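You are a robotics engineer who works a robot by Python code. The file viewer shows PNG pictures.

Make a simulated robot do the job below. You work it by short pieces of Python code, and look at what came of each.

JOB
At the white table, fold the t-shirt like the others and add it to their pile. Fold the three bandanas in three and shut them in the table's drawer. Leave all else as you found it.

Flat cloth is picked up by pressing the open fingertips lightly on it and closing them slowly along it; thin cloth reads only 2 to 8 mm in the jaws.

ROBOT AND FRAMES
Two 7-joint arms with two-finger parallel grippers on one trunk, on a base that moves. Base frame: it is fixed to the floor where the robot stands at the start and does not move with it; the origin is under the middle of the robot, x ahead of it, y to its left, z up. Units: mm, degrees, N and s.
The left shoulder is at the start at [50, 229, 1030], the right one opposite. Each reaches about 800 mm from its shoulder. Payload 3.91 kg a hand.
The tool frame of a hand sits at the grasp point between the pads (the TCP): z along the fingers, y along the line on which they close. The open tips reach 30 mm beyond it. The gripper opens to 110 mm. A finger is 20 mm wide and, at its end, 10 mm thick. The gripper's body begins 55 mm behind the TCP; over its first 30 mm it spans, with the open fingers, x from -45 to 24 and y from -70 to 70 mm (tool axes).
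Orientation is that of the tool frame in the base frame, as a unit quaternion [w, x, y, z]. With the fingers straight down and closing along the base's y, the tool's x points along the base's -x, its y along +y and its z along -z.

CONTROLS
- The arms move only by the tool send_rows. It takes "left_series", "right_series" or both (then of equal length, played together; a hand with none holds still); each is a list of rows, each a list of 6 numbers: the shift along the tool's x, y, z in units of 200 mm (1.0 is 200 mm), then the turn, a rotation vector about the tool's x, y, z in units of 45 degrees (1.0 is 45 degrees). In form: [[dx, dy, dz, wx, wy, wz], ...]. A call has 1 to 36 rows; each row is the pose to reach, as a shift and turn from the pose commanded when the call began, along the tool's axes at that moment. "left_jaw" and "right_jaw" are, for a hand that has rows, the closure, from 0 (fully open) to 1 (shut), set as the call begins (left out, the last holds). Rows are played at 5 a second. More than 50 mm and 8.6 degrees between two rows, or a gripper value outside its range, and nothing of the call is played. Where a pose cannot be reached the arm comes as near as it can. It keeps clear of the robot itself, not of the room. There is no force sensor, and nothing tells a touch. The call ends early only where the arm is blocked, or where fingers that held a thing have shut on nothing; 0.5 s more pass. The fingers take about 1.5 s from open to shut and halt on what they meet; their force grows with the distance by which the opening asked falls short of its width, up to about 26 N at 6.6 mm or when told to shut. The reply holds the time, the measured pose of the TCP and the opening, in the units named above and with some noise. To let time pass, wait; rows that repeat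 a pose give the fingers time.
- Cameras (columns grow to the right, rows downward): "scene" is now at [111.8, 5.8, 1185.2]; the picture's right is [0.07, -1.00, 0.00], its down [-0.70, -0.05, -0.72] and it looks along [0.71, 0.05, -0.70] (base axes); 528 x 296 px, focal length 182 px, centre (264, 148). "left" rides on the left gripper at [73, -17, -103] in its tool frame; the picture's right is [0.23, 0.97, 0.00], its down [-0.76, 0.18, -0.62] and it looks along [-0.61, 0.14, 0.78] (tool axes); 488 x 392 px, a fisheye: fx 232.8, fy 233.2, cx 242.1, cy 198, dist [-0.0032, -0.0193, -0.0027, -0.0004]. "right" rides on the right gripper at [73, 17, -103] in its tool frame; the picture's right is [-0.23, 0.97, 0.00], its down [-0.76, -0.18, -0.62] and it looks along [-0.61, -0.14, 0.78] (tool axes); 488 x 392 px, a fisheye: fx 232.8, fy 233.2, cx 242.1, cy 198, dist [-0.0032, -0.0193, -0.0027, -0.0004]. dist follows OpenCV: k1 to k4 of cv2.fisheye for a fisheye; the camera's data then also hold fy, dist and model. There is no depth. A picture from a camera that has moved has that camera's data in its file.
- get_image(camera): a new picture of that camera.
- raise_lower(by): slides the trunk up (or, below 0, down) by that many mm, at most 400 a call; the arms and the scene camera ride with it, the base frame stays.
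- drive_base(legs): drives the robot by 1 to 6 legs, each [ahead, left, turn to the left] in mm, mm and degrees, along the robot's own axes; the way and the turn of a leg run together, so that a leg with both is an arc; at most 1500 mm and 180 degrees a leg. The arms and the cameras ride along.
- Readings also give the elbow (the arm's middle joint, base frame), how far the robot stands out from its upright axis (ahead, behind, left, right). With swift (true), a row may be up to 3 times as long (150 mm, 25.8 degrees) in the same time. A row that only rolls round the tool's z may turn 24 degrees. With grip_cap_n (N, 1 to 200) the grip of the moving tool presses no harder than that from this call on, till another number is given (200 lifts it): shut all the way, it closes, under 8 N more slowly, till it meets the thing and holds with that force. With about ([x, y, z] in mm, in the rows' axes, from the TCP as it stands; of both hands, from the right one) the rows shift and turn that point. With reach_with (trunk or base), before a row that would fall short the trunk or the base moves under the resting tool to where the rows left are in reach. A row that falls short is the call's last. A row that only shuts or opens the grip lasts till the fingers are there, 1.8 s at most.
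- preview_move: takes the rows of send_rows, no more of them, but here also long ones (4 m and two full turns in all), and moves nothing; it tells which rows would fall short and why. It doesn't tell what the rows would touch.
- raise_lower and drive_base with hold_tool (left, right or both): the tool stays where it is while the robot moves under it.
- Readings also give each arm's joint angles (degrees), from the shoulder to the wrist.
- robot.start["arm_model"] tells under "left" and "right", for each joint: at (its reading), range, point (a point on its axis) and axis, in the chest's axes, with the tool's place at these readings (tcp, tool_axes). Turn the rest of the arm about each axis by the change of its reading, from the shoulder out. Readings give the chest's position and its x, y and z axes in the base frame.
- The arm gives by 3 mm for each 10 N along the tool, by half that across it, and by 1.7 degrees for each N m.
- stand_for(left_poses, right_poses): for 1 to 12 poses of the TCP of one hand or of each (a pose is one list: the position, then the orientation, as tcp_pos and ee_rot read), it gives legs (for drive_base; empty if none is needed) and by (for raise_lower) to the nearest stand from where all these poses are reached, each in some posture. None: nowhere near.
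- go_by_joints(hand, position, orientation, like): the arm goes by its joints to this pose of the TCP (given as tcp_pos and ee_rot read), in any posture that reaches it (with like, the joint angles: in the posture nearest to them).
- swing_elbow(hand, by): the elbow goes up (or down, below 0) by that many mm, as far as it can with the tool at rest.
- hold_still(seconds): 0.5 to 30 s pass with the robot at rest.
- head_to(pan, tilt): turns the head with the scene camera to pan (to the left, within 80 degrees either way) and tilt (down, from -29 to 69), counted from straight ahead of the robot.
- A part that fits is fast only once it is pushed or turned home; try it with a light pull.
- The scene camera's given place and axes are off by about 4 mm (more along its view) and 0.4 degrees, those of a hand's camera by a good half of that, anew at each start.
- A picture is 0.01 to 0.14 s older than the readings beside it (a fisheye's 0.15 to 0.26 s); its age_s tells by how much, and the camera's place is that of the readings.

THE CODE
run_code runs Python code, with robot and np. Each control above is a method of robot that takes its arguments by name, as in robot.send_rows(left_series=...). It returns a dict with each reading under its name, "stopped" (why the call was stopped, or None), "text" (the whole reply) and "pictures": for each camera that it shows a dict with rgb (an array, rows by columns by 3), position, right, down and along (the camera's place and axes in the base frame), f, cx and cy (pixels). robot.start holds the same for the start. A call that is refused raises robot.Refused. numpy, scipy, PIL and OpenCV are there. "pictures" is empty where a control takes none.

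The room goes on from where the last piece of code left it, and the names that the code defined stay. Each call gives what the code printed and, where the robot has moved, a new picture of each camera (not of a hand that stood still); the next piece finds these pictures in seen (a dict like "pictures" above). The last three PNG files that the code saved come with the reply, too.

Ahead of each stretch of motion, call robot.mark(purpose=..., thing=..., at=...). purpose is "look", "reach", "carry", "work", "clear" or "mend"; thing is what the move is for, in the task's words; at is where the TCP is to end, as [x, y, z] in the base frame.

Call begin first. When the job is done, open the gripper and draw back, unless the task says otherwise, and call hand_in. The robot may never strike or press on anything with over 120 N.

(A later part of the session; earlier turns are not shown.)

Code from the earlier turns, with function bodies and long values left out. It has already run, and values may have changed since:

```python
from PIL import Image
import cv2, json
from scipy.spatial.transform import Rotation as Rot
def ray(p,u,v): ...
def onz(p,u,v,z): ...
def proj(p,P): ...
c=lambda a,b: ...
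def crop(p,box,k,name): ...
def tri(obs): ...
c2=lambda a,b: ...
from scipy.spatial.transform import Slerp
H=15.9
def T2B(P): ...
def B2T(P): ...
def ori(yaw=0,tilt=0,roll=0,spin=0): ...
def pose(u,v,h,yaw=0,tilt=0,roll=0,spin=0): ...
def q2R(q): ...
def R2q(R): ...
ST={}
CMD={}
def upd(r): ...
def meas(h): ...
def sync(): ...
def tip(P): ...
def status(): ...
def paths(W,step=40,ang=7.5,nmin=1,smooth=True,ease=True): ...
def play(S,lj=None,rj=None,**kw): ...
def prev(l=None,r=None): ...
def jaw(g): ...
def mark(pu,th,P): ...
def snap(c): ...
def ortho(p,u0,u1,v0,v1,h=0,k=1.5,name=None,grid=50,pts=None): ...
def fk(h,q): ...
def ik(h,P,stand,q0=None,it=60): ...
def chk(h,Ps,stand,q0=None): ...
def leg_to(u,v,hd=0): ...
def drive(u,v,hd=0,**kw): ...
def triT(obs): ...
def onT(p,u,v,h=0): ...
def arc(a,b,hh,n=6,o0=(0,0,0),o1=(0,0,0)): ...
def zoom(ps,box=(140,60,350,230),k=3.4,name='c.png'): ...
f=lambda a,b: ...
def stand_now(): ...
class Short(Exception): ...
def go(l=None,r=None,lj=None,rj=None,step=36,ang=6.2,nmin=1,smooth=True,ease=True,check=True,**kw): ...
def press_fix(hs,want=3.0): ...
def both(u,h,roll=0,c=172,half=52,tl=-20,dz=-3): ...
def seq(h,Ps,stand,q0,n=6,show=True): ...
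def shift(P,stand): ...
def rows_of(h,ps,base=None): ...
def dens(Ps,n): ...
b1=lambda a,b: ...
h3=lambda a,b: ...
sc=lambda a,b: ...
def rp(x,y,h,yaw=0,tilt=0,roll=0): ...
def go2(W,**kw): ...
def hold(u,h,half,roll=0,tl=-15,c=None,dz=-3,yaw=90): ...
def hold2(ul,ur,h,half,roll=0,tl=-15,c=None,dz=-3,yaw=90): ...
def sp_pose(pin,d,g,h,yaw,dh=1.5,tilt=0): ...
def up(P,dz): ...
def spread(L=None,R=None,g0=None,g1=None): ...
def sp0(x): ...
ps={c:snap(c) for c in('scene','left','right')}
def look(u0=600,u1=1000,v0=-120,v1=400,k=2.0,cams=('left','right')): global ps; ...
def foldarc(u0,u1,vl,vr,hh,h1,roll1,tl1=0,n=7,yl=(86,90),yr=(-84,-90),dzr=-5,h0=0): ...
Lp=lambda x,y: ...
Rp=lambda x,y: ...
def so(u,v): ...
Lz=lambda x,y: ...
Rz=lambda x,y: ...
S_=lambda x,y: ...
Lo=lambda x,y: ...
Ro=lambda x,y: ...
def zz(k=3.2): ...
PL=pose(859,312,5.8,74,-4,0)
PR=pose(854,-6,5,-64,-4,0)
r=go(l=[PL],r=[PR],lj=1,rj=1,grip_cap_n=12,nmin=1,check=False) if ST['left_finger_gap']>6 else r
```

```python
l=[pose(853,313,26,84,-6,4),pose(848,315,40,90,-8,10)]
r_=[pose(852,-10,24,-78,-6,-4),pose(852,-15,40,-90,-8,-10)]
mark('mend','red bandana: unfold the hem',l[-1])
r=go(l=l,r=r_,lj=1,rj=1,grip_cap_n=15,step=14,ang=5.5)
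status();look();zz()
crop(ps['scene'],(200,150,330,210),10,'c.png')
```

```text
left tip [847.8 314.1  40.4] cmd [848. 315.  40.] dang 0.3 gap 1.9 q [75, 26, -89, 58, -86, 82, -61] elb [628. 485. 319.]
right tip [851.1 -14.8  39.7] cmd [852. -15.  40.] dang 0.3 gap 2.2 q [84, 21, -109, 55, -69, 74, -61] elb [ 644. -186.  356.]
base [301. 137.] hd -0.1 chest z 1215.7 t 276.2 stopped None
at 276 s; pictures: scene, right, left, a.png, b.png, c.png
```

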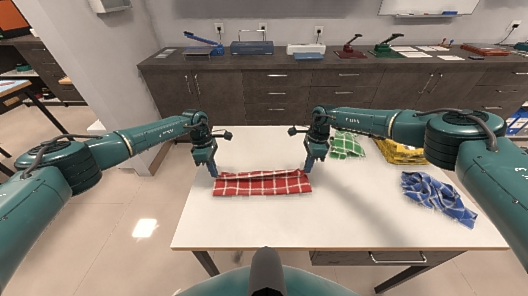

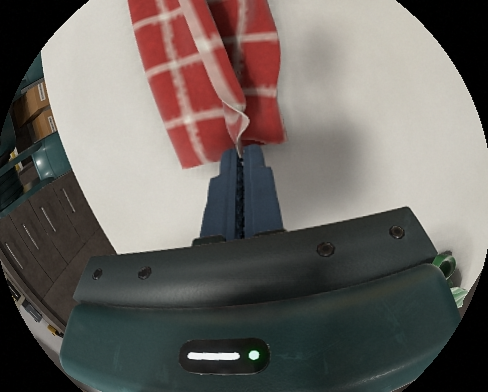

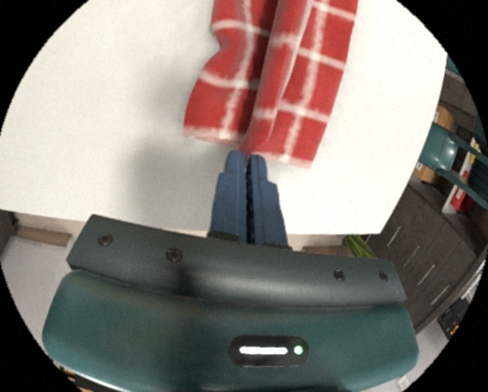

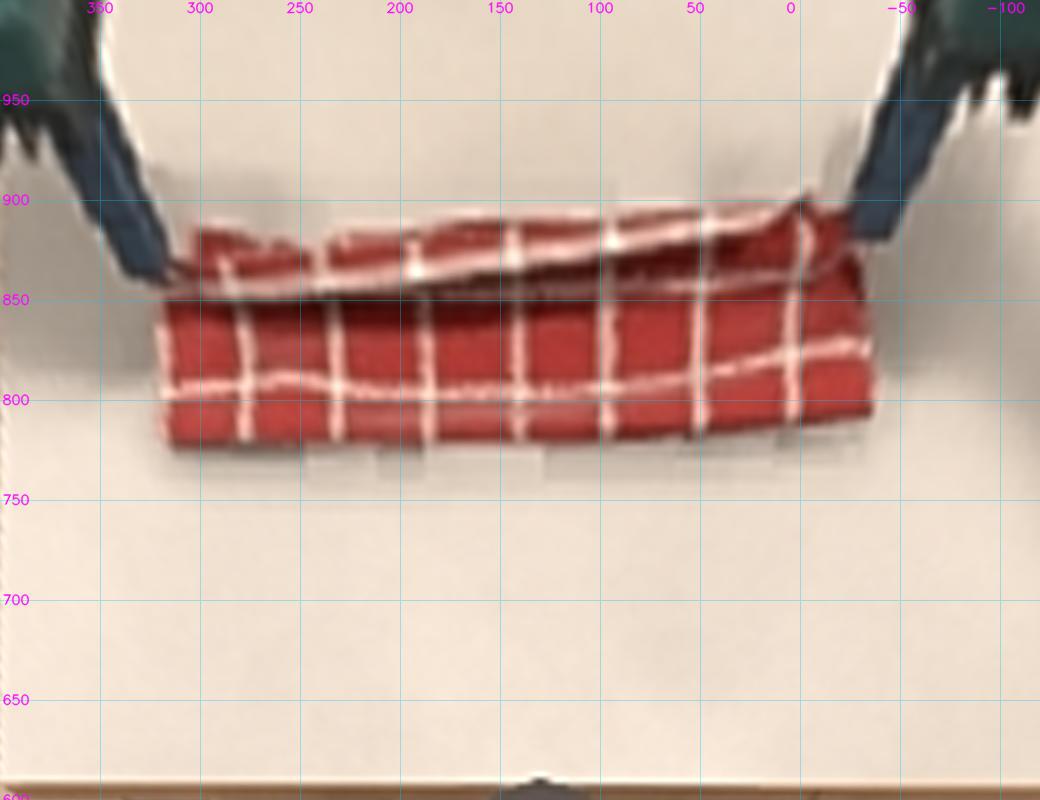

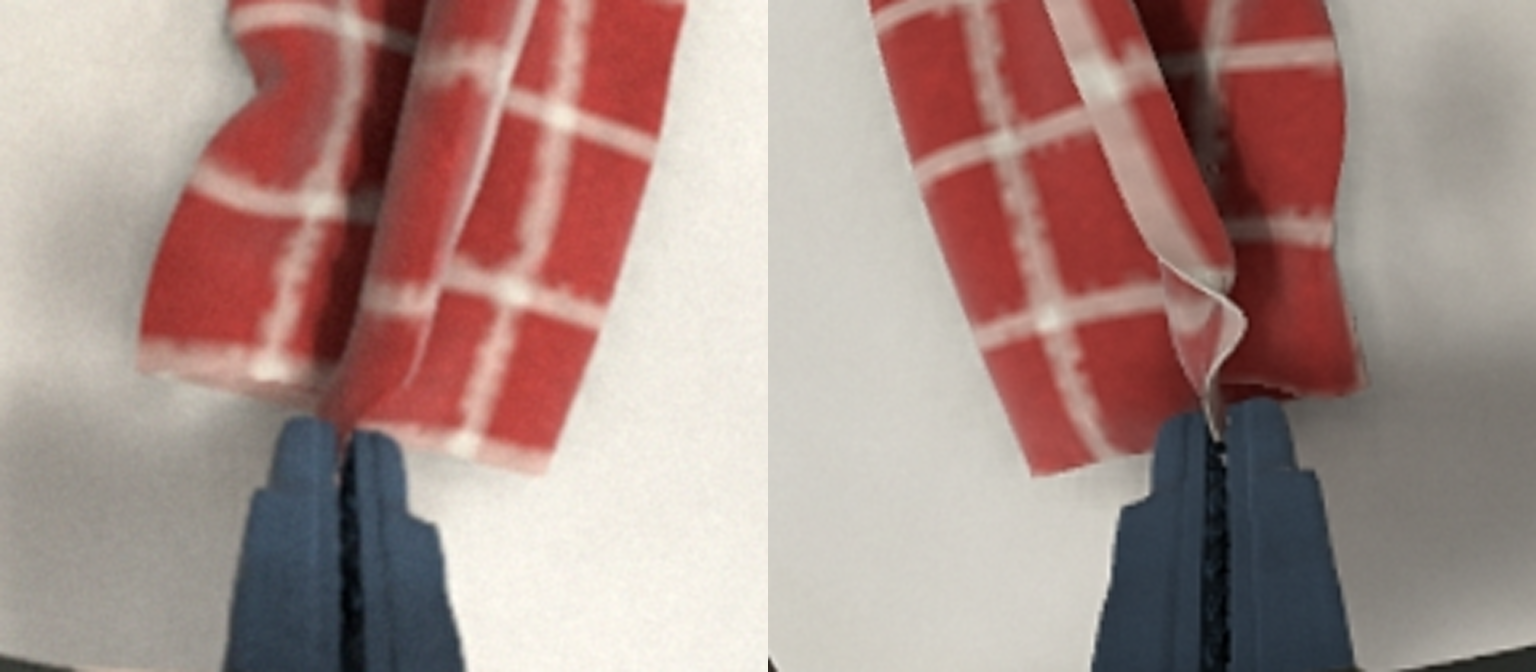

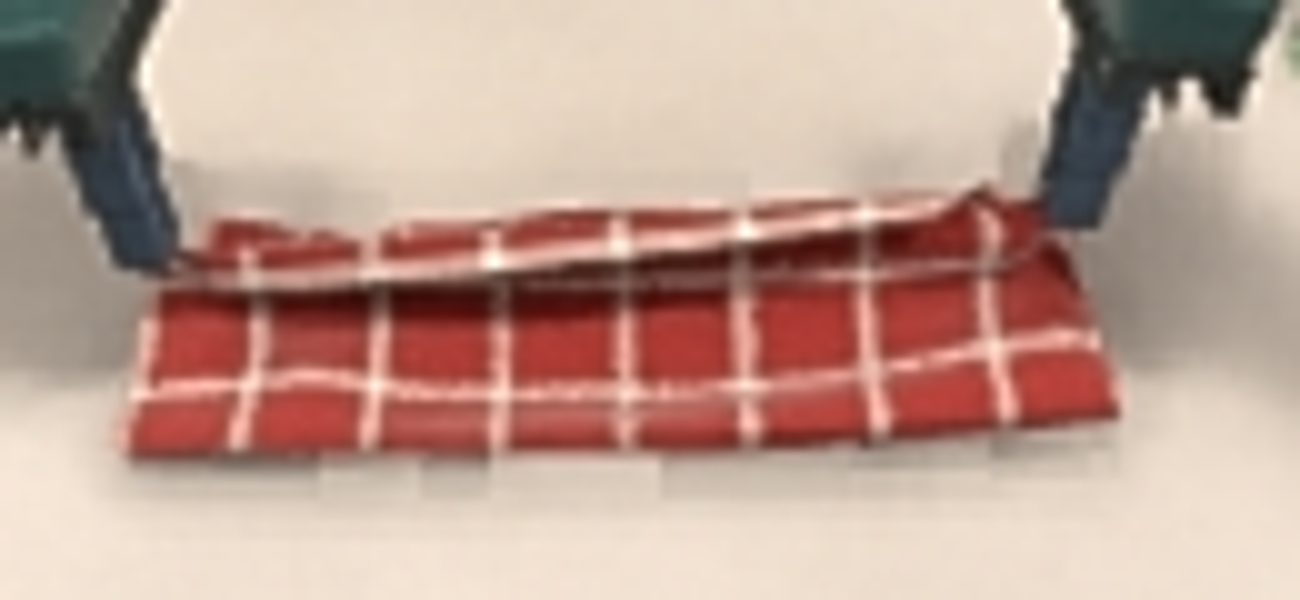

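```python
l=[pose(858,316,28,90,-8,14),pose(864,316,13,90,-8,16)]
r_=[pose(864,-16,33,-90,-14,-13),pose(872,-17,27,-90,-22,-14)]
mark('mend','red bandana: lay the hem forward',l[-1])
r=go(l=l,r=r_,step=14,ang=5.5)
l=[pose(868,316,15,90,-8,12),pose(872,312,42,90,-10,4),pose(850,240,62,80,-16,0),pose(820,130,60,66,-22,0)]
r=go(l=l,lj=jaw(14),grip_cap_n=200,step=[3,18,36,36])
status();look();zz()
crop(ps['scene'],(200,150,330,210),10,'c.png')
```

```text
left tip [820.  129.5  60.4] cmd [820. 130.  60.] dang 0.2 gap 13.9 q [73, 13, -86, 62, -84, 74, -69] elb [644. 417. 306.]
right tip [871.2 -17.6  26. ] cmd [872. -17.  27.] dang 0.2 gap 2.2 q [76, 15, -101, 30, -60, 81, -83] elb [ 644. -154.  317.]
base [301. 137.] hd -0.1 chest z 1215.7 t 279.9 stopped None
at 280 s; pictures: scene, right, left, a.png, b.png, c.png
```

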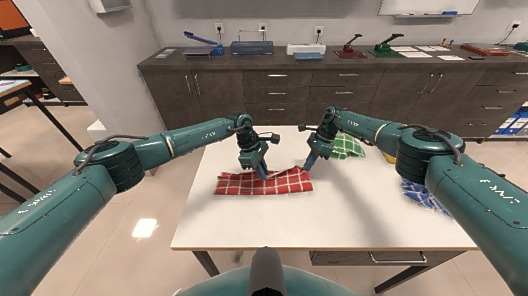

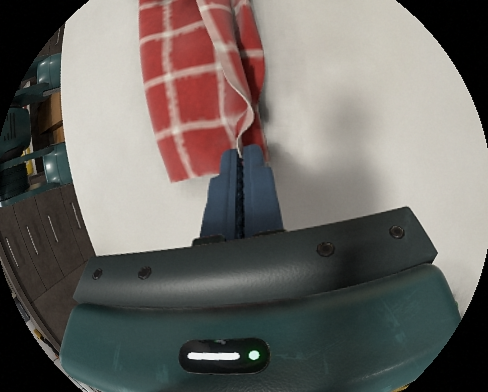

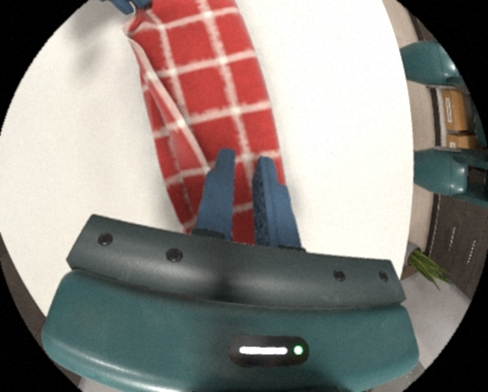

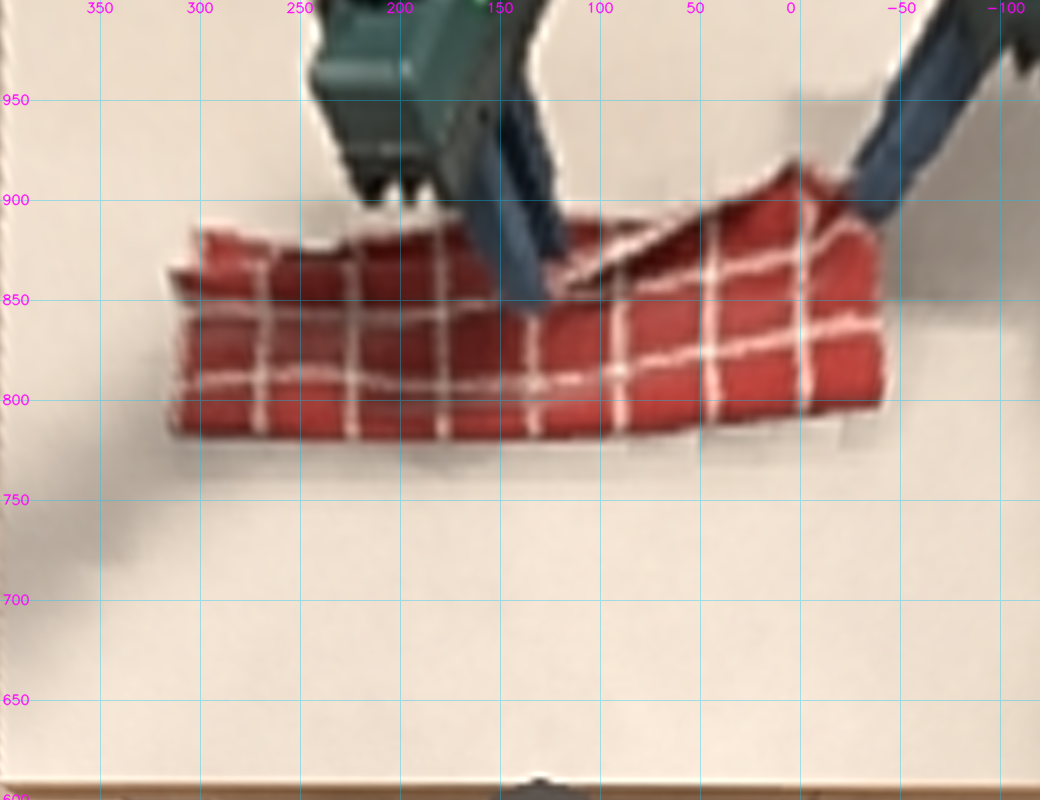

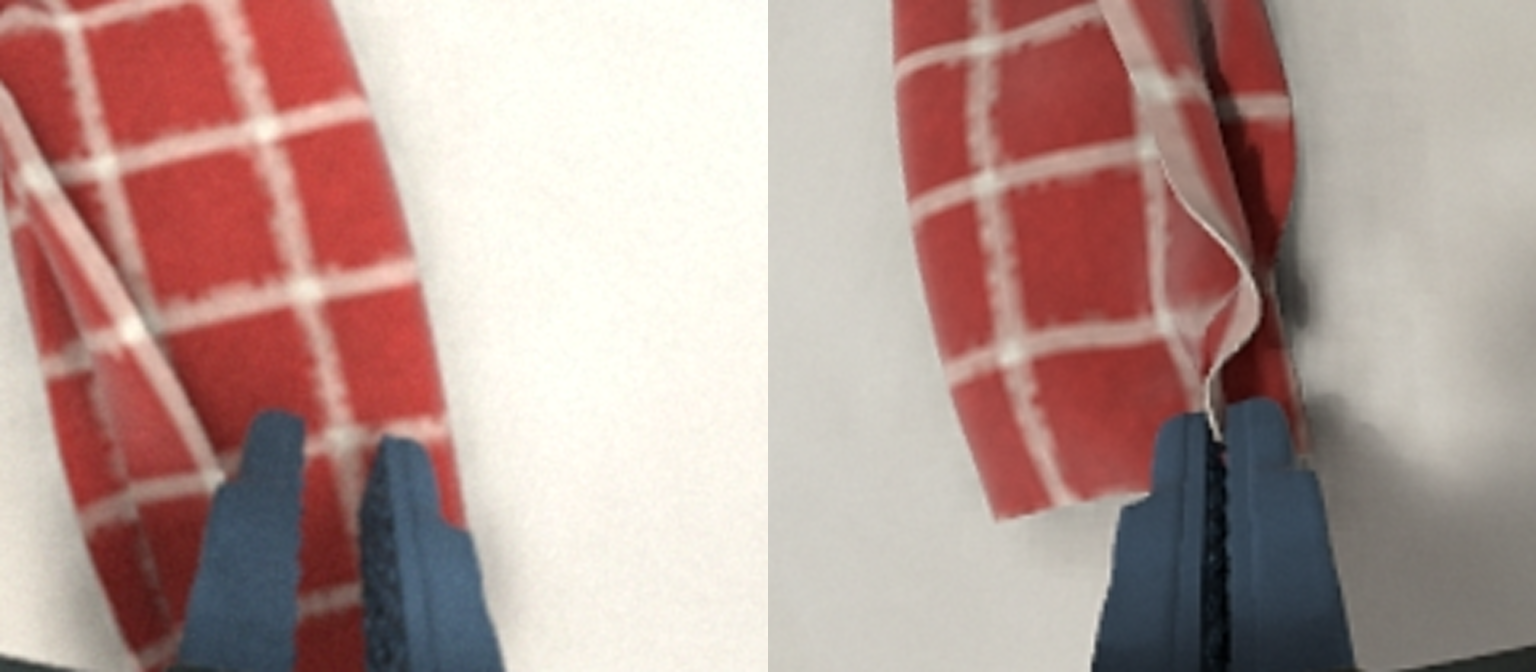

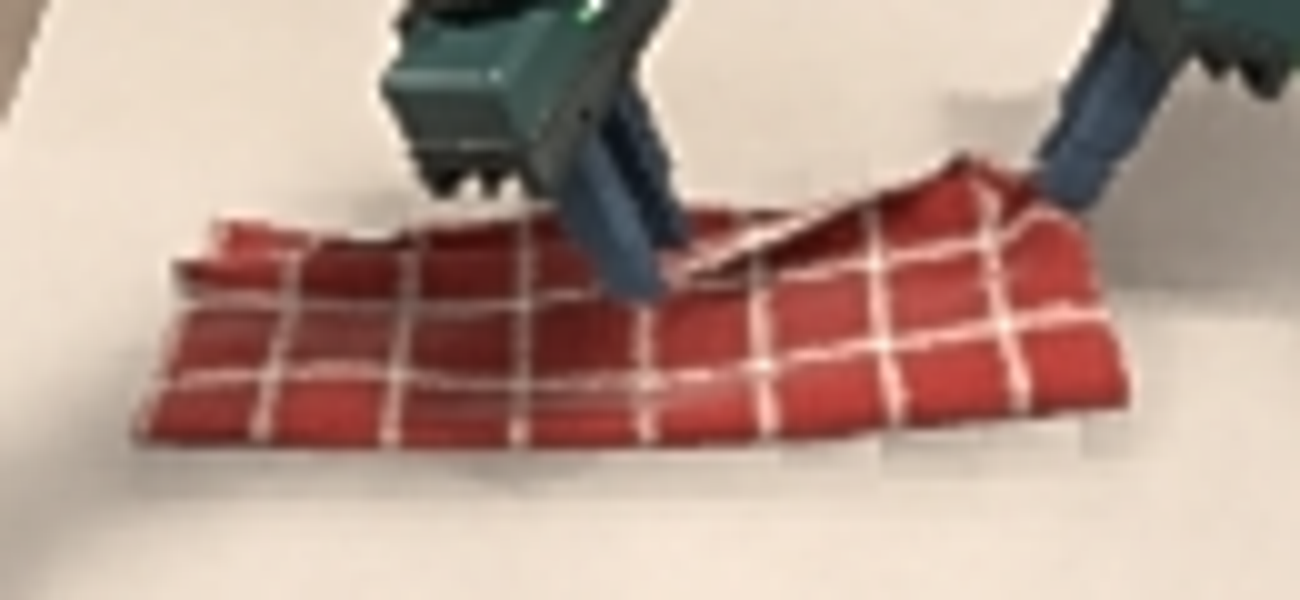

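```python
l=[pose(822,75,40,60,-22,0),pose(832,52,15,58,-22,0)]
r_=[pose(875,-17,18,-90,-24,-13),pose(876,-17,10,-90,-25,-12)]
mark('mend','red bandana: smooth the hem',pose(860,310,10))
r=go(l=l,r=r_,lj=1,step=22)
l=[pose(852,54,13,58,-22,0),pose(866,66,12,56,-22,0),pose(862,110,11,55,-18,0),pose(858,150,11,55,-14,0)]
r=go(l=l,step=12)
status();look();zz()
crop(ps['scene'],(200,150,330,210),10,'c.png')
```

```text
Traceback (most recent call last):
  File "code115", line 6, in <module>
    r=go(l=l,step=12)
  File "code37", line 15, in go
    raise Short(t['text'])
Short: left hand would fall short: row 2, 3, 4, 5, 6 (row 2: the arm is stretched; short by 9.0 mm and 0.0 degrees; another posture of the arm reaches the last pose; with reach_with the robot looks for a place from which the rows are in reach)
at 281 s; pictures: scene, right, left
```

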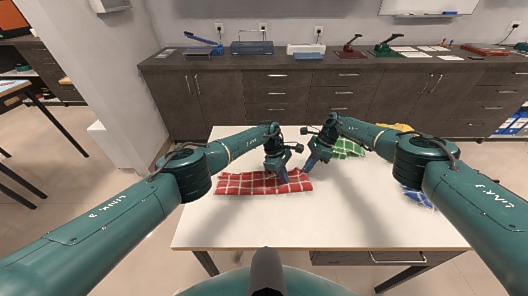

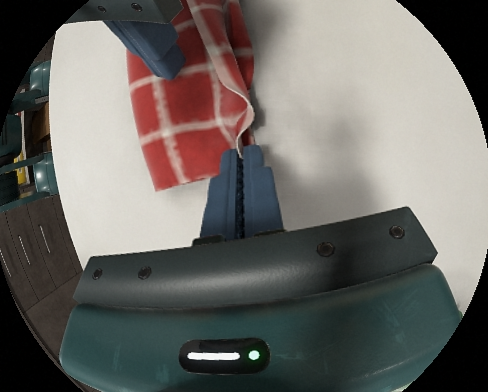

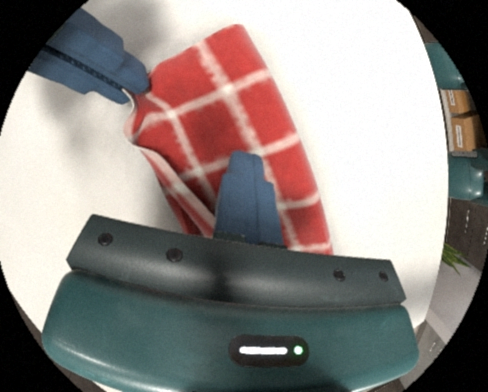

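```python
l=[pose(852,54,14,58,-20,-10),pose(868,66,13,56,-18,-16),pose(864,110,12,55,-14,-14),pose(860,160,11,55,-10,-10)]
r=go(l=l,step=12,ang=5)
status();look();zz()
crop(ps['scene'],(200,150,330,210),10,'c.png')
```

```text
left tip [860.3 159.9  11. ] cmd [860. 160.  11.] dang 0.3 gap 0.0 q [73, 14, -92, 60, -94, 64, -78] elb [642. 417. 299.]
right tip [875.1 -17.6   8.9] cmd [876. -17.  10.] dang 0.3 gap 2.2 q [74, 15, -99, 28, -59, 79, -87] elb [ 641. -154.  304.]
base [301. 137.] hd -0.1 chest z 1215.7 t 284.1 stopped None
at 284 s; pictures: scene, left, a.png, b.png, c.png
```

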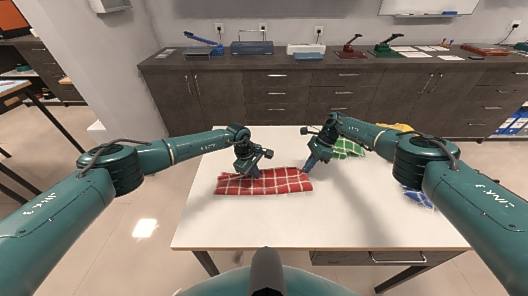

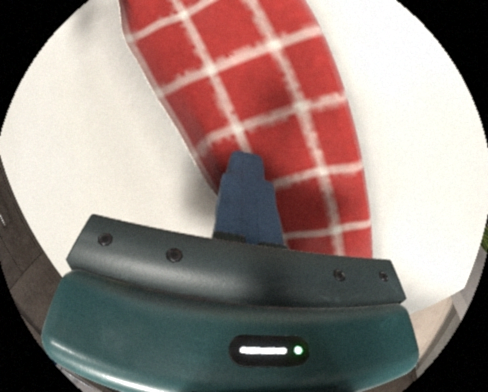

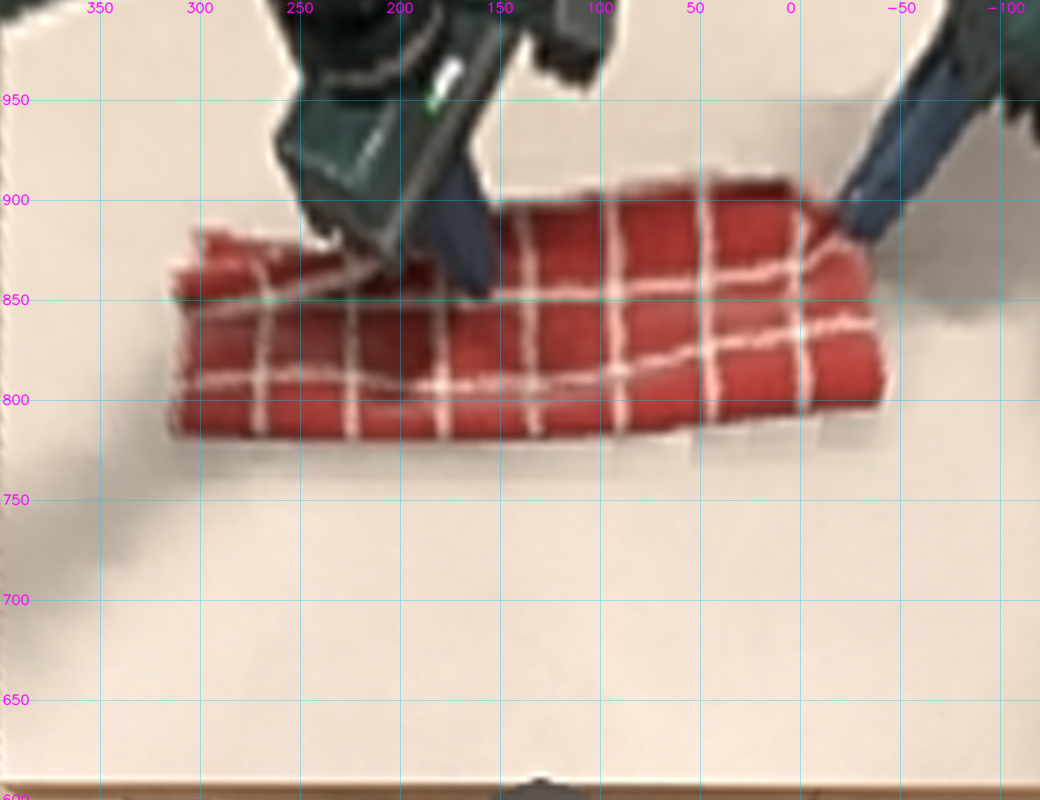

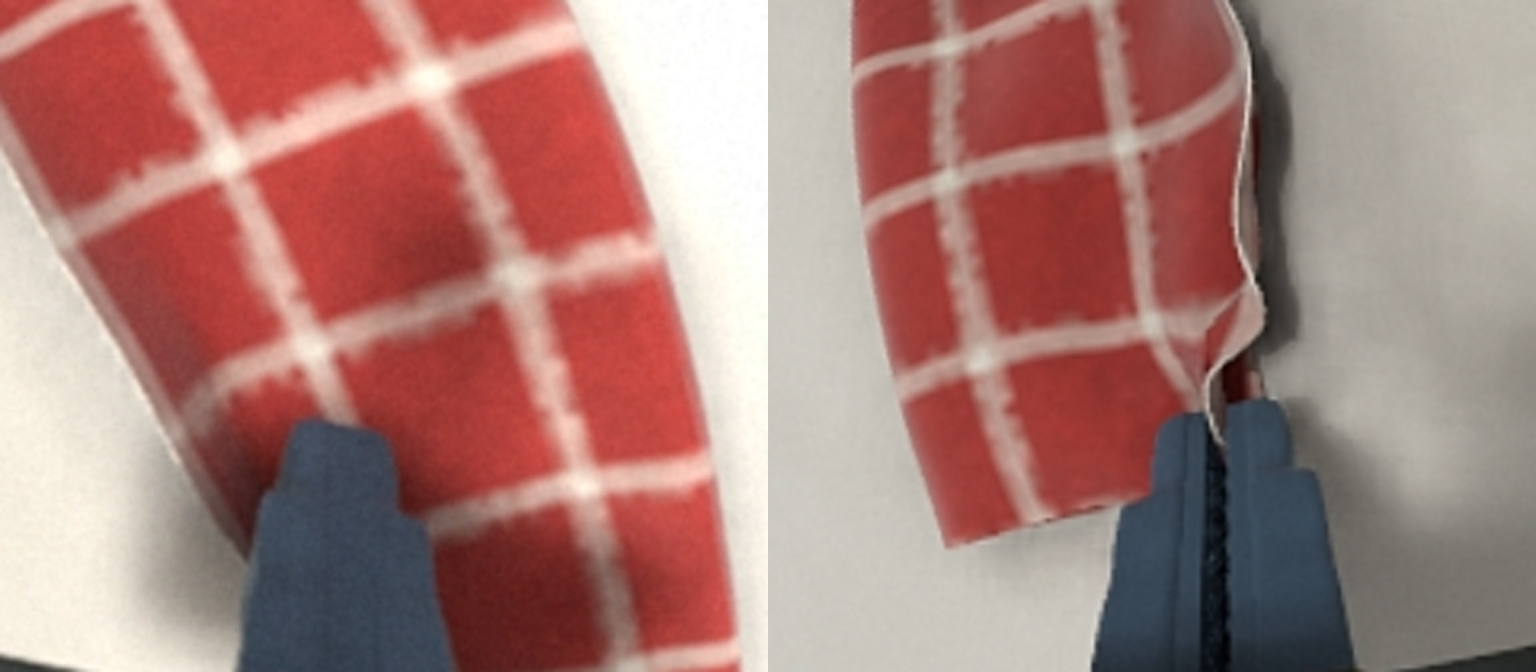

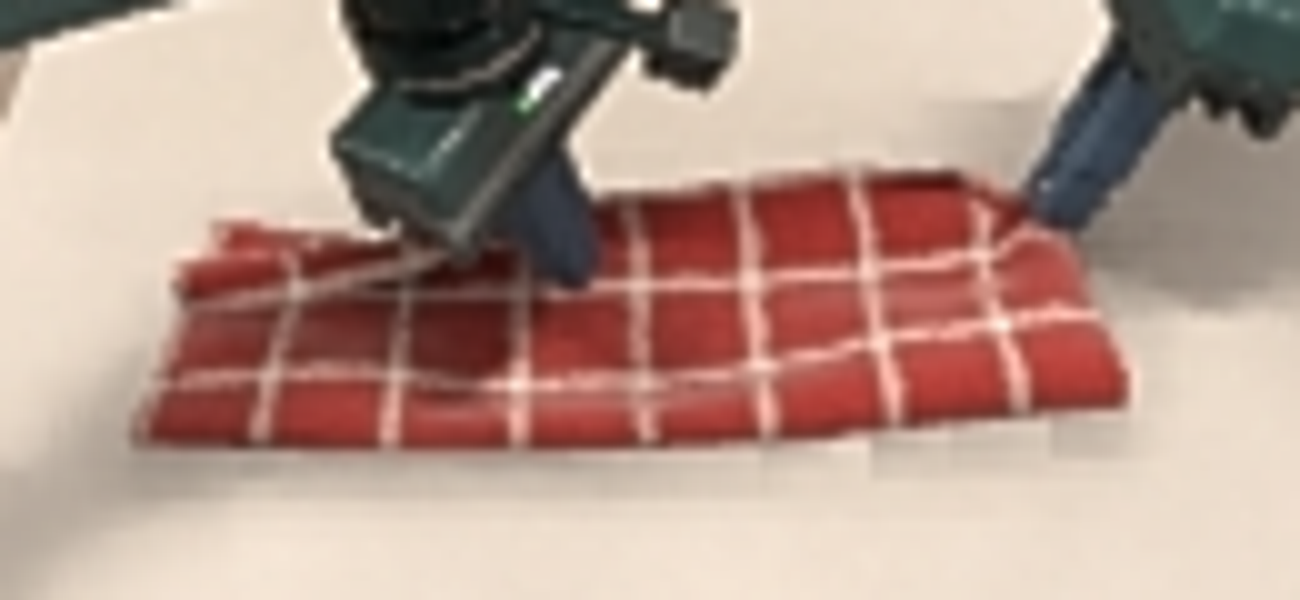

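```python
l=[pose(863,210,10,55,-8,-6),pose(864,260,9.5,55,-6,-2),pose(867,305,9.5,55,-6,0),pose(872,335,12,58,-6,0),pose(866,345,45,62,-6,0)]
r=go(l=l,step=[14,14,14,14,25],ang=5)
status();look();zz()
crop(ps['scene'],(200,150,330,210),10,'c.png')
```

```text
left tip [866.2 345.2  44.8] cmd [866. 345.  45.] dang 0.3 gap 0.0 q [77, 31, -92, 63, -90, 77, -87] elb [620. 507. 331.]
right tip [875.1 -17.6   8.8] cmd [876. -17.  10.] dang 0.3 gap 2.2 q [74, 15, -99, 28, -59, 79, -87] elb [ 641. -154.  304.]
base [301. 137.] hd -0.1 chest z 1215.7 t 287.4 stopped None
at 287 s; pictures: scene, left, a.png, b.png, c.png
```

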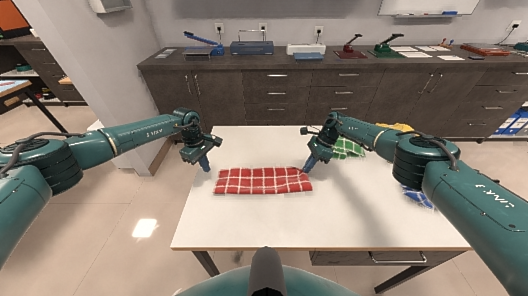

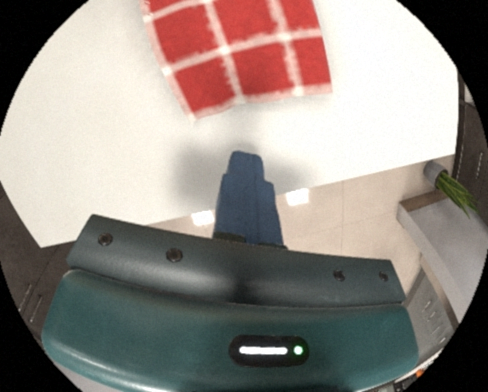

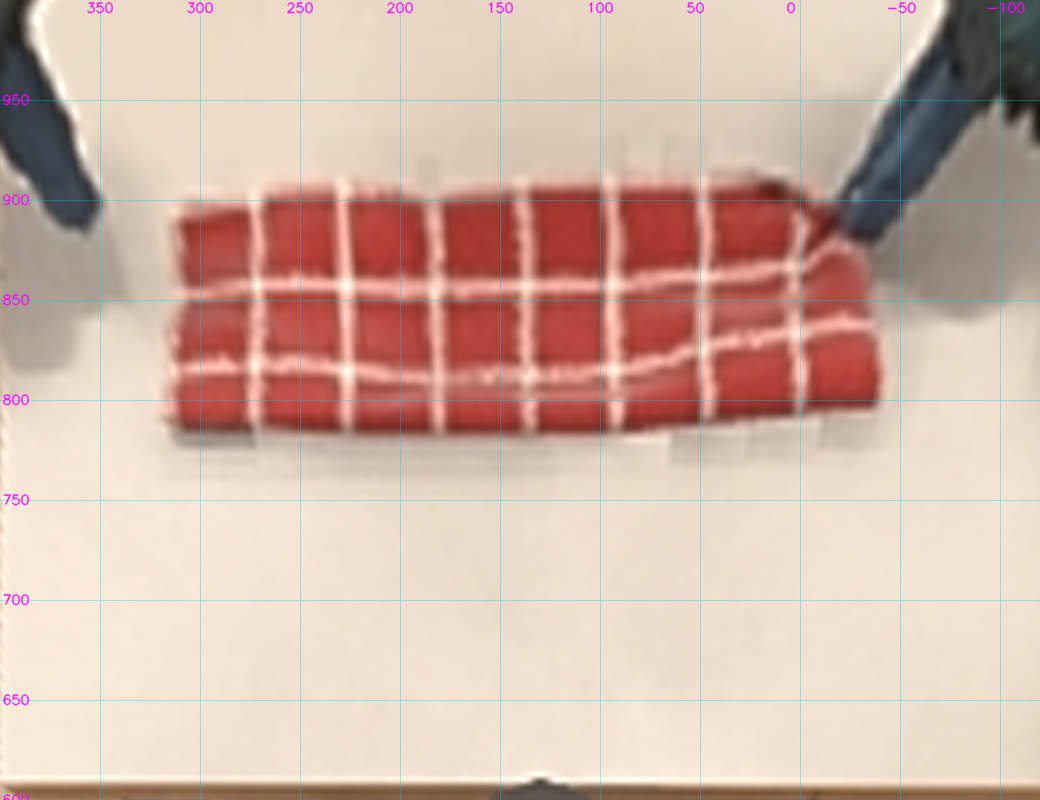

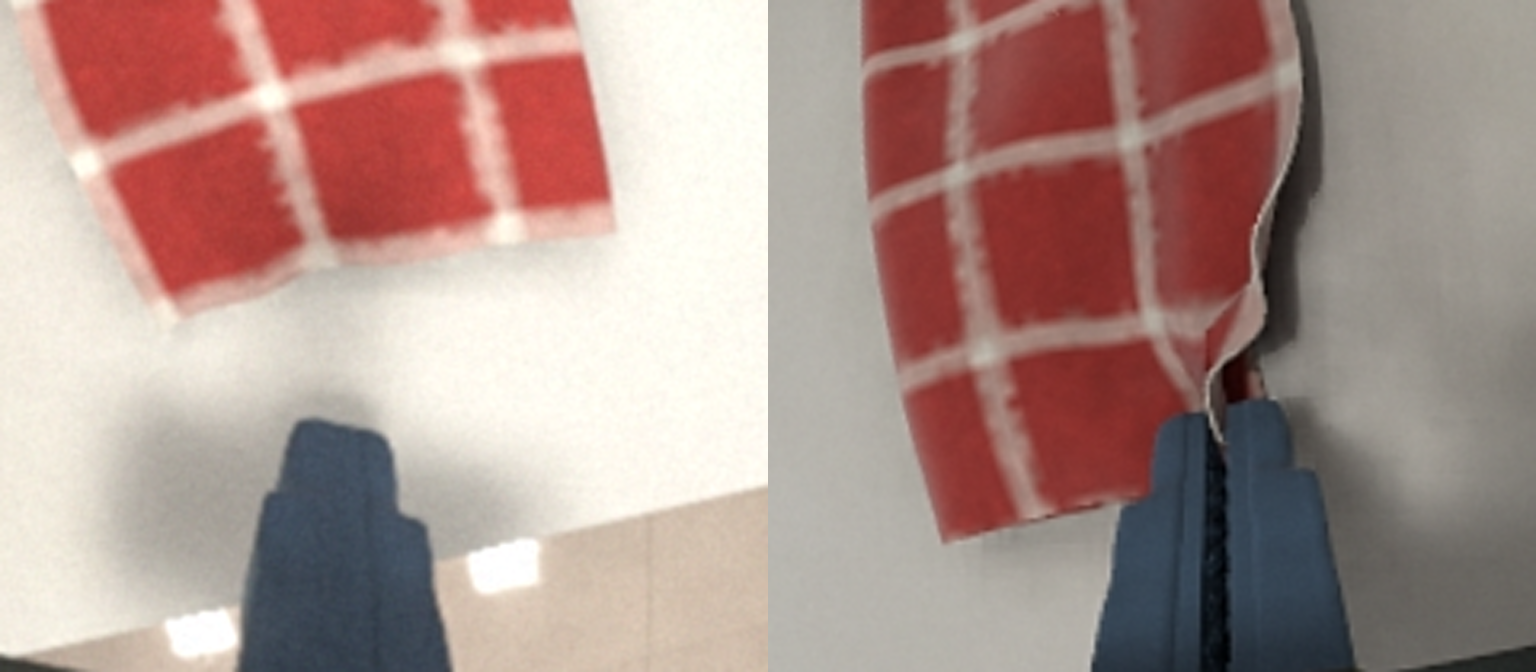

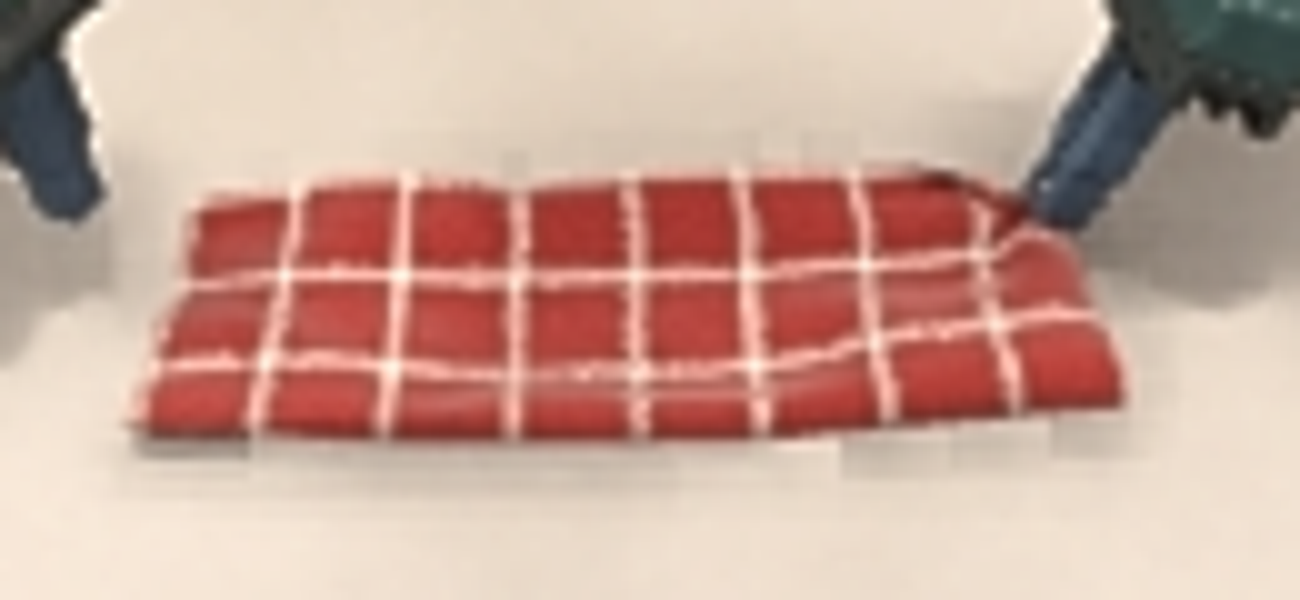

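```python
r_=[pose(878,-18,10,-90,-22,-6),pose(892,-22,9,-90,-18,2),pose(912,-30,10,-90,-14,5),pose(915,-45,50,-88,-10,5),pose(850,-110,90,-86,-4,12)]
mark('clear','red bandana',r_[-1])
r=go(r=r_,rj=jaw(20),grip_cap_n=200,step=[6,12,12,25,36],ang=5)
status();look(cams=('right',))
crop(ps['scene'],(200,150,330,210),10,'c.png')
print(ST.keys())
print({k:ST[k] for k in ST if 'stand' in k or 'out' in k})
```

```text
left tip [866.5 345.2  44.3] cmd [866. 345.  45.] dang 0.3 gap 0.0 q [77, 31, -92, 63, -90, 77, -87] elb [620. 507. 331.]
right tip [ 849.9 -109.7   89.2] cmd [ 850. -110.   90.] dang 0.3 gap 20.2 q [97, 45, -117, 88, -89, 56, -50] elb [ 581. -299.  412.]
base [301. 137.] hd -0.1 chest z 1216.4 t 289.9 stopped None
dict_keys(['stopped', 't', 'left_tcp_pos', 'left_ee_rot', 'left_finger_gap', 'left_joint angles', 'left_elbow', 'right_tcp_pos', 'right_ee_rot', 'right_finger_gap', 'right_joint angles', 'right_elbow', 'trunk travel left (down, up)', 'robot x, y, heading', 'stands out', 'chest position', 'chest axes', 'head pan, tilt', "left joints allow a turn about the tool's z of", "right joints allow a turn about the tool's z of", 'left hand out of reach, approached as far as the arm can', 'taken'])
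{'stands out': [630.0, 300.0, 440.0, 510.0], "left joints allow a turn about the tool's z of": [80.0, -260.0], "right joints allow a turn about the tool's z of": [220.0, -120.0], 'left hand out of reach, approached as far as the arm can': 'row 7 (row 7: joint 7 at its end (1 is at the shoulder); short by 2.0 mm and 3.0 degrees)'}
at 290 s; pictures: scene, right, a.png, b.png, c.png
```

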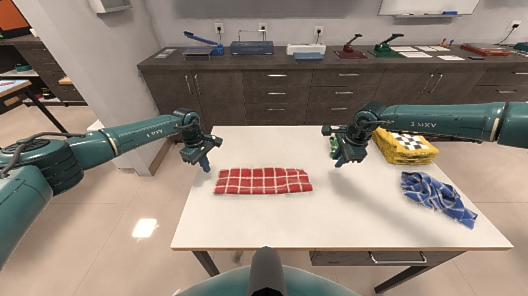

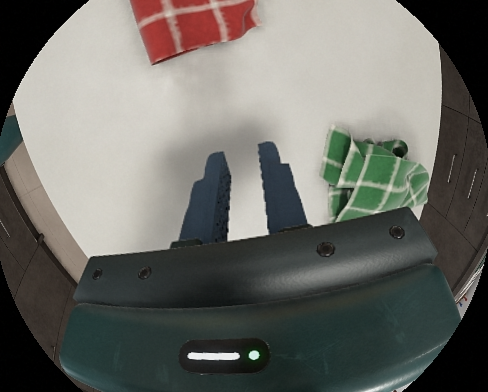

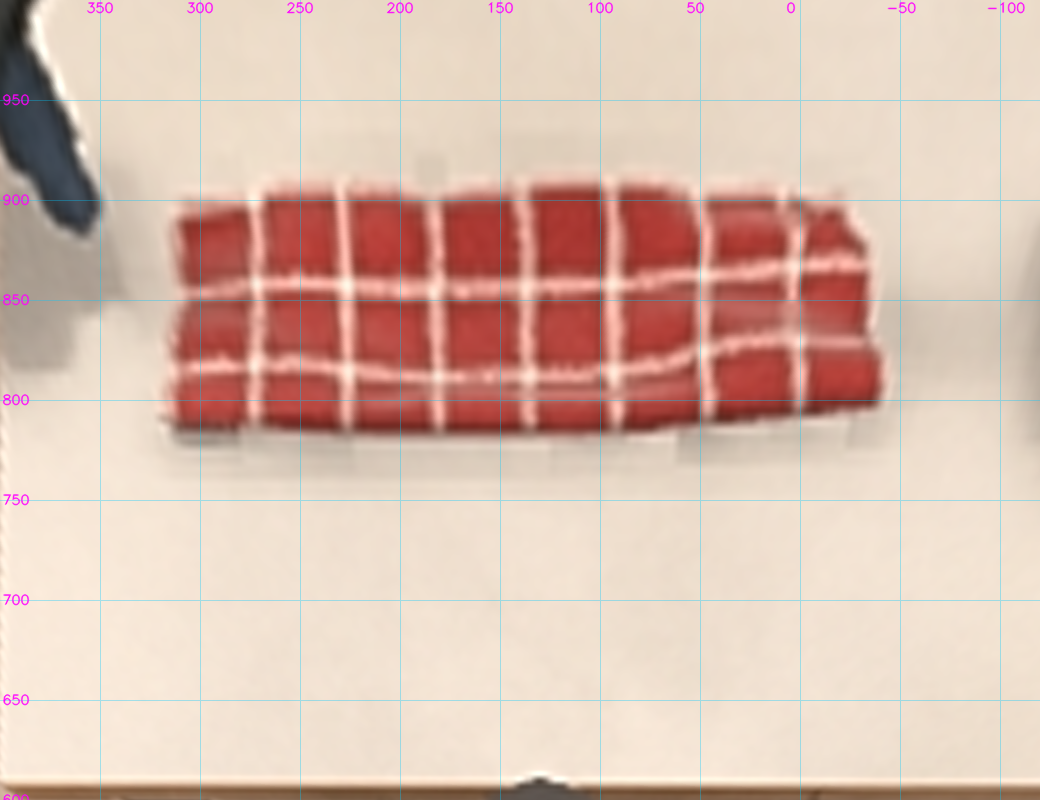

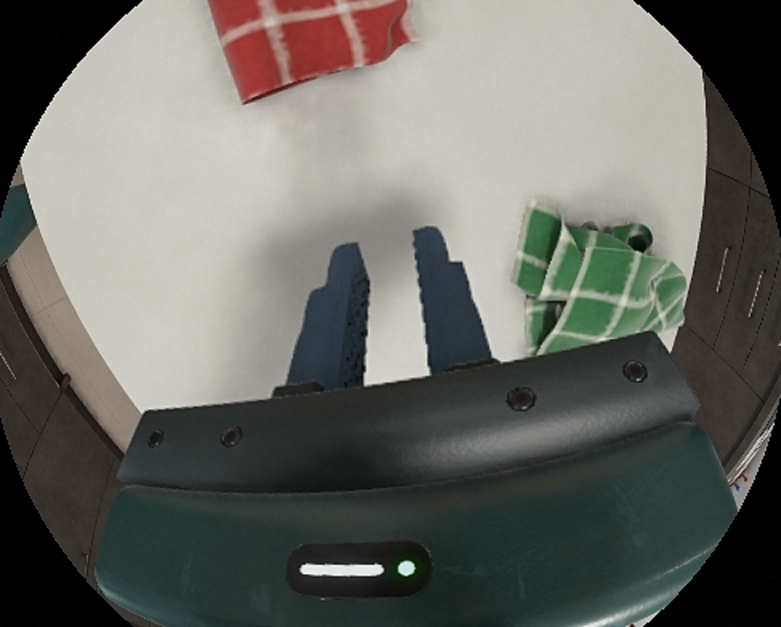

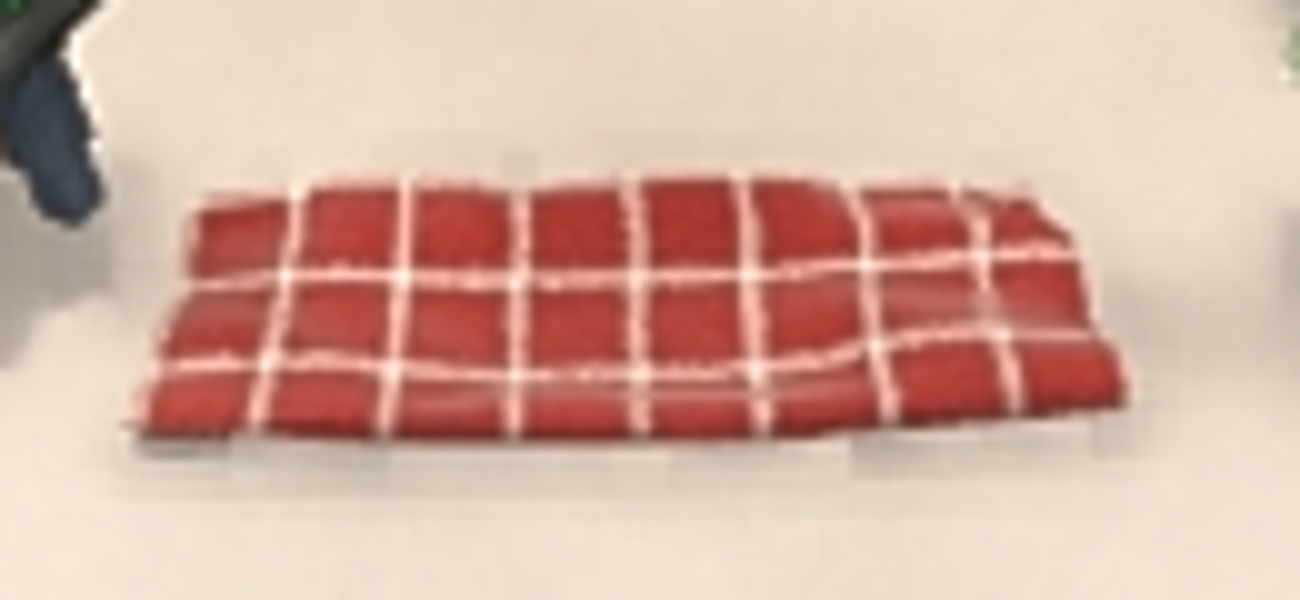

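```python
crop(ps['scene'],(200,200,528,296),4,'a.png')
print(ST['chest position'],ST['trunk travel left (down, up)'])
st=(301,195,0,1216)
q0=ST['right_joint angles']
Ps=[CMD['right'],pose(700,-200,110,-90,0,25),pose(555,-240,10,-90,0,45),pose(560,-245,-48,-90,0,45),pose(599,-245,-85,-90,0,45),pose(500,-245,-85,-90,0,40),pose(400,-245,-86,-90,0,28),pose(320,-245,-88,-90,0,15),pose(260,-245,-88,-90,0,10)]
for P in Ps[1:2]: print(P[1][:,2]@Rot.from_euler('z',H,degrees=True).as_matrix())
q=seq('right',Ps,st,q0)
print([ (j['range']) for j in robot.start['arm_model']['right']['joints']] if 'joints' in robot.start['arm_model']['right'] else robot.start['arm_model']['right'])
```

```text
[251.5, 212.9, 1216.4] [-436.0, 67.0]
[ 0.4  0.  -0.9]
right [ 850. -110.   90.] err 0 [97, 51, -117, 86, -86, 57, -59] elb [ 559. -264.  410.] wr [ 805. -128.  305.]
right [ 700. -200.  110.] err 0 [107, 93, -124, 125, -117, 57, -50] elb [ 353. -344.  381.] wr [ 607. -200.  309.]
right [ 555. -240.   10.] err 10 [95, 129, -144, 127, -161, 13, -49] elb [ 168. -283.  360.] wr [ 402. -248.  175.]
right [ 560. -245.  -48.] err 46 [89, 115, -144, 118, -161, 8, -39] elb [ 229. -319.  377.] wr [ 424. -277.  153.]
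right [ 599. -245.  -85.] err 68 [87, 98, -144, 110, -161, 9, -26] elb [ 316. -342.  378.] wr [ 483. -284.  135.]
right [ 500. -245.  -85.] err 60 [81, 114, -144, 116, -161, 5, -38] elb [ 237. -323.  394.] wr [ 393. -284.  140.]
right [ 400. -245.  -86.] err 48 [70, 119, -144, 119, -161, 6, -42] elb [ 215. -311.  423.] wr [ 330. -277.  148.]
right [ 320. -245.  -88.] err 41 [60, 117, -144, 119, -161, 9, -40] elb [ 231. -316.  441.] wr [ 297. -273.  151.]
right [ 260. -245.  -88.] err 50 [53, 116, -144, 118, -161, 7, -40] elb [ 242. -319.  453.] wr [ 268. -278.  156.]
{'at': [81.02, 55.7, -78.94, 113.16, -93.09, 94.91, -123.52], 'range': [[-66.0, 170.0], [-23.0, 147.0], [-147.0, 147.0], [2.0, 144.0], [-164.0, 164.0], [-115.0, 115.0], [-172.0, 172.0]], 'point': [[50.0, -164.6, 0.0], [50.0, -229.0, 0.0], [101.8, -305.8, -8.2], [239.2, -474.0, -26.0], [308.3, -404.8, -18.3], [419.4, -234.8, 0.6], [419.5, -234.4, -54.4]], 'axis': [[0.0, -1.0, 0.0], [-0.1561, 0.0, -0.9877], [0.5567, -0.8261, -0.088], [-0.0033, -0.1082, 0.9941], [0.5448, 0.8334, 0.0925], [-0.8371, 0.547, 0.0025], [0.0016, 0.0071, -1.0]], 'slides': [False, False, False, False, False, False, False], 'tcp': [419.7, -233.5, -189.4], 'tool_axes': [[-1.0, -0.0062, -0.0017], [-0.0062, 1.0, 0.0071], [0.0016, 0.0071, -1.0]]}
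at 290 s; pictures: a.png
```

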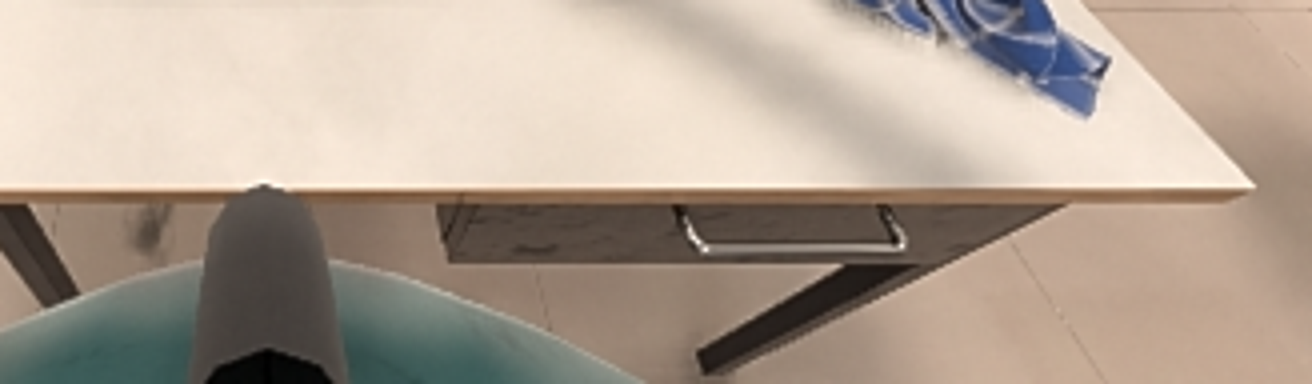

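```python
def sq(h,Ps,stand,q0,n=6):
    q=np.array(q0,float);prevP=None;out=[]
    for P in Ps:
        em=0
        if prevP is not None:
            sl=Slerp([0,1],Rot.from_matrix([prevP[1],P[1]]))
            for t in np.linspace(0,1,n+1)[1:-1]:
                q,e,W=ik(h,(prevP[0]+(P[0]-prevP[0])*t,sl(t).as_matrix()),stand,q);em=max(em,e)
        q,e,W=ik(h,P,stand,q);prevP=P;out.append((max(em,e),q.copy(),W))
    return out
for st in[(301,195,0,1216),(301,195,0,1100),(200,195,0,1216),(200,195,0,1100),(301,195,-30,1216),(301,195,-30,1100),(280,195,-45,1100),(280,195,-60,1100)]:
    Ps=[shift(CMD['right'],stand_now()),pose(700,-200,110,-90,0,15),pose(560,-245,10,-90,0,27),pose(594,-245,-87,-90,0,27),pose(500,-245,-87,-90,0,20),pose(400,-245,-88,-90,0,10),pose(320,-245,-88,-90,0,0),pose(260,-245,-88,-90,0,0)]
    o=sq('right',Ps[1:],st,q0)
    print(st,[round(x[0]) for x in o],o[2][1].round().astype(int).tolist(),o[-2][1].round().astype(int).tolist(),'elb',o[2][2][3].round(),o[-2][2][3].round())
```

```text
(301, 195, 0, 1216) [0, 0, 12, 0, 0, 0, 0] [-48, 78, -7, 110, -161, 25, -30] [-63, 8, 41, 121, -138, 72, -121] elb [ 314. -337.  332.] [ 86. -90. 240.]
(301, 195, 0, 1100) [0, 0, 0, 0, 0, 0, 0] [123, 130, -144, 128, -128, 56, -79] [67, 144, -128, 138, -120, 43, -90] elb [ 199. -278.  157.] [ 124. -229.  360.]
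(200, 195, 0, 1216) [0, 0, 0, 0, 0, 0, 0] [78, 74, -135, 98, -159, 20, -9] [75, 101, -143, 119, -138, 34, -47] elb [ 346. -327.  357.] [ 198. -340.  390.]
(200, 195, 0, 1100) [0, 0, 0, 0, 0, 0, 0] [109, 92, -142, 115, -125, 38, -50] [88, 132, -126, 136, -118, 64, -79] elb [ 254. -344.  261.] [  55. -276.  271.]
(301, 195, -30, 1216) [0, 0, 0, 0, 0, 0, 0] [73, 49, -122, 94, -138, 25, -40] [82, 77, -141, 118, -130, 42, -60] elb [ 294. -323.  319.] [ 148. -327.  365.]
(301, 195, -30, 1100) [0, 0, 0, 0, 0, 0, 0] [90, 59, -123, 111, -122, 36, -51] [97, 99, -131, 134, -116, 67, -79] elb [ 255. -338.  265.] [  50. -281.  259.]
(280, 195, -45, 1100) [0, 0, 0, 0, 0, 0, 0] [87, 33, -116, 93, -107, 37, -65] [99, 64, -132, 123, -106, 60, -73] elb [ 235. -301.  251.] [  68. -301.  287.]
(280, 195, -60, 1100) [0, 0, 0, 0, 0, 0, 0] [83, 12, -111, 75, -95, 39, -83] [96, 41, -126, 110, -97, 59, -80] elb [ 219. -249.  230.] [  66. -270.  291.]
at 290 s; pictures: none, as the robot has not moved
```

```python
mark('reach','drawer handle',pose(594,-250,-87))
r=drive(305,212,-30,hold_tool='left')
status()
ps={c:snap(c) for c in('scene','right')}
Image.fromarray(cv2.resize(ps['scene']['rgb'],None,fx=2.5,fy=2.5,interpolation=cv2.INTER_CUBIC)).save('c.png')
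```

```text
left tip [866.5 342.4  44.7] cmd [866.5 342.4  44.7] dang 0.0 gap 0.0 q [74, 74, -94, 97, -91, 69, -66] elb [698. 583. 361.]
right tip [ 655.5 -278.5   88.9] cmd [ 655.5 -278.5   88.9] dang 0.0 gap 20.2 q [97, 45, -117, 88, -89, 56, -50] elb [ 329. -307.  412.]
base [307. 211.] hd -30.2 chest z 1215.8 t 294.8 stopped None
at 295 s; pictures: scene, right, c.png
```

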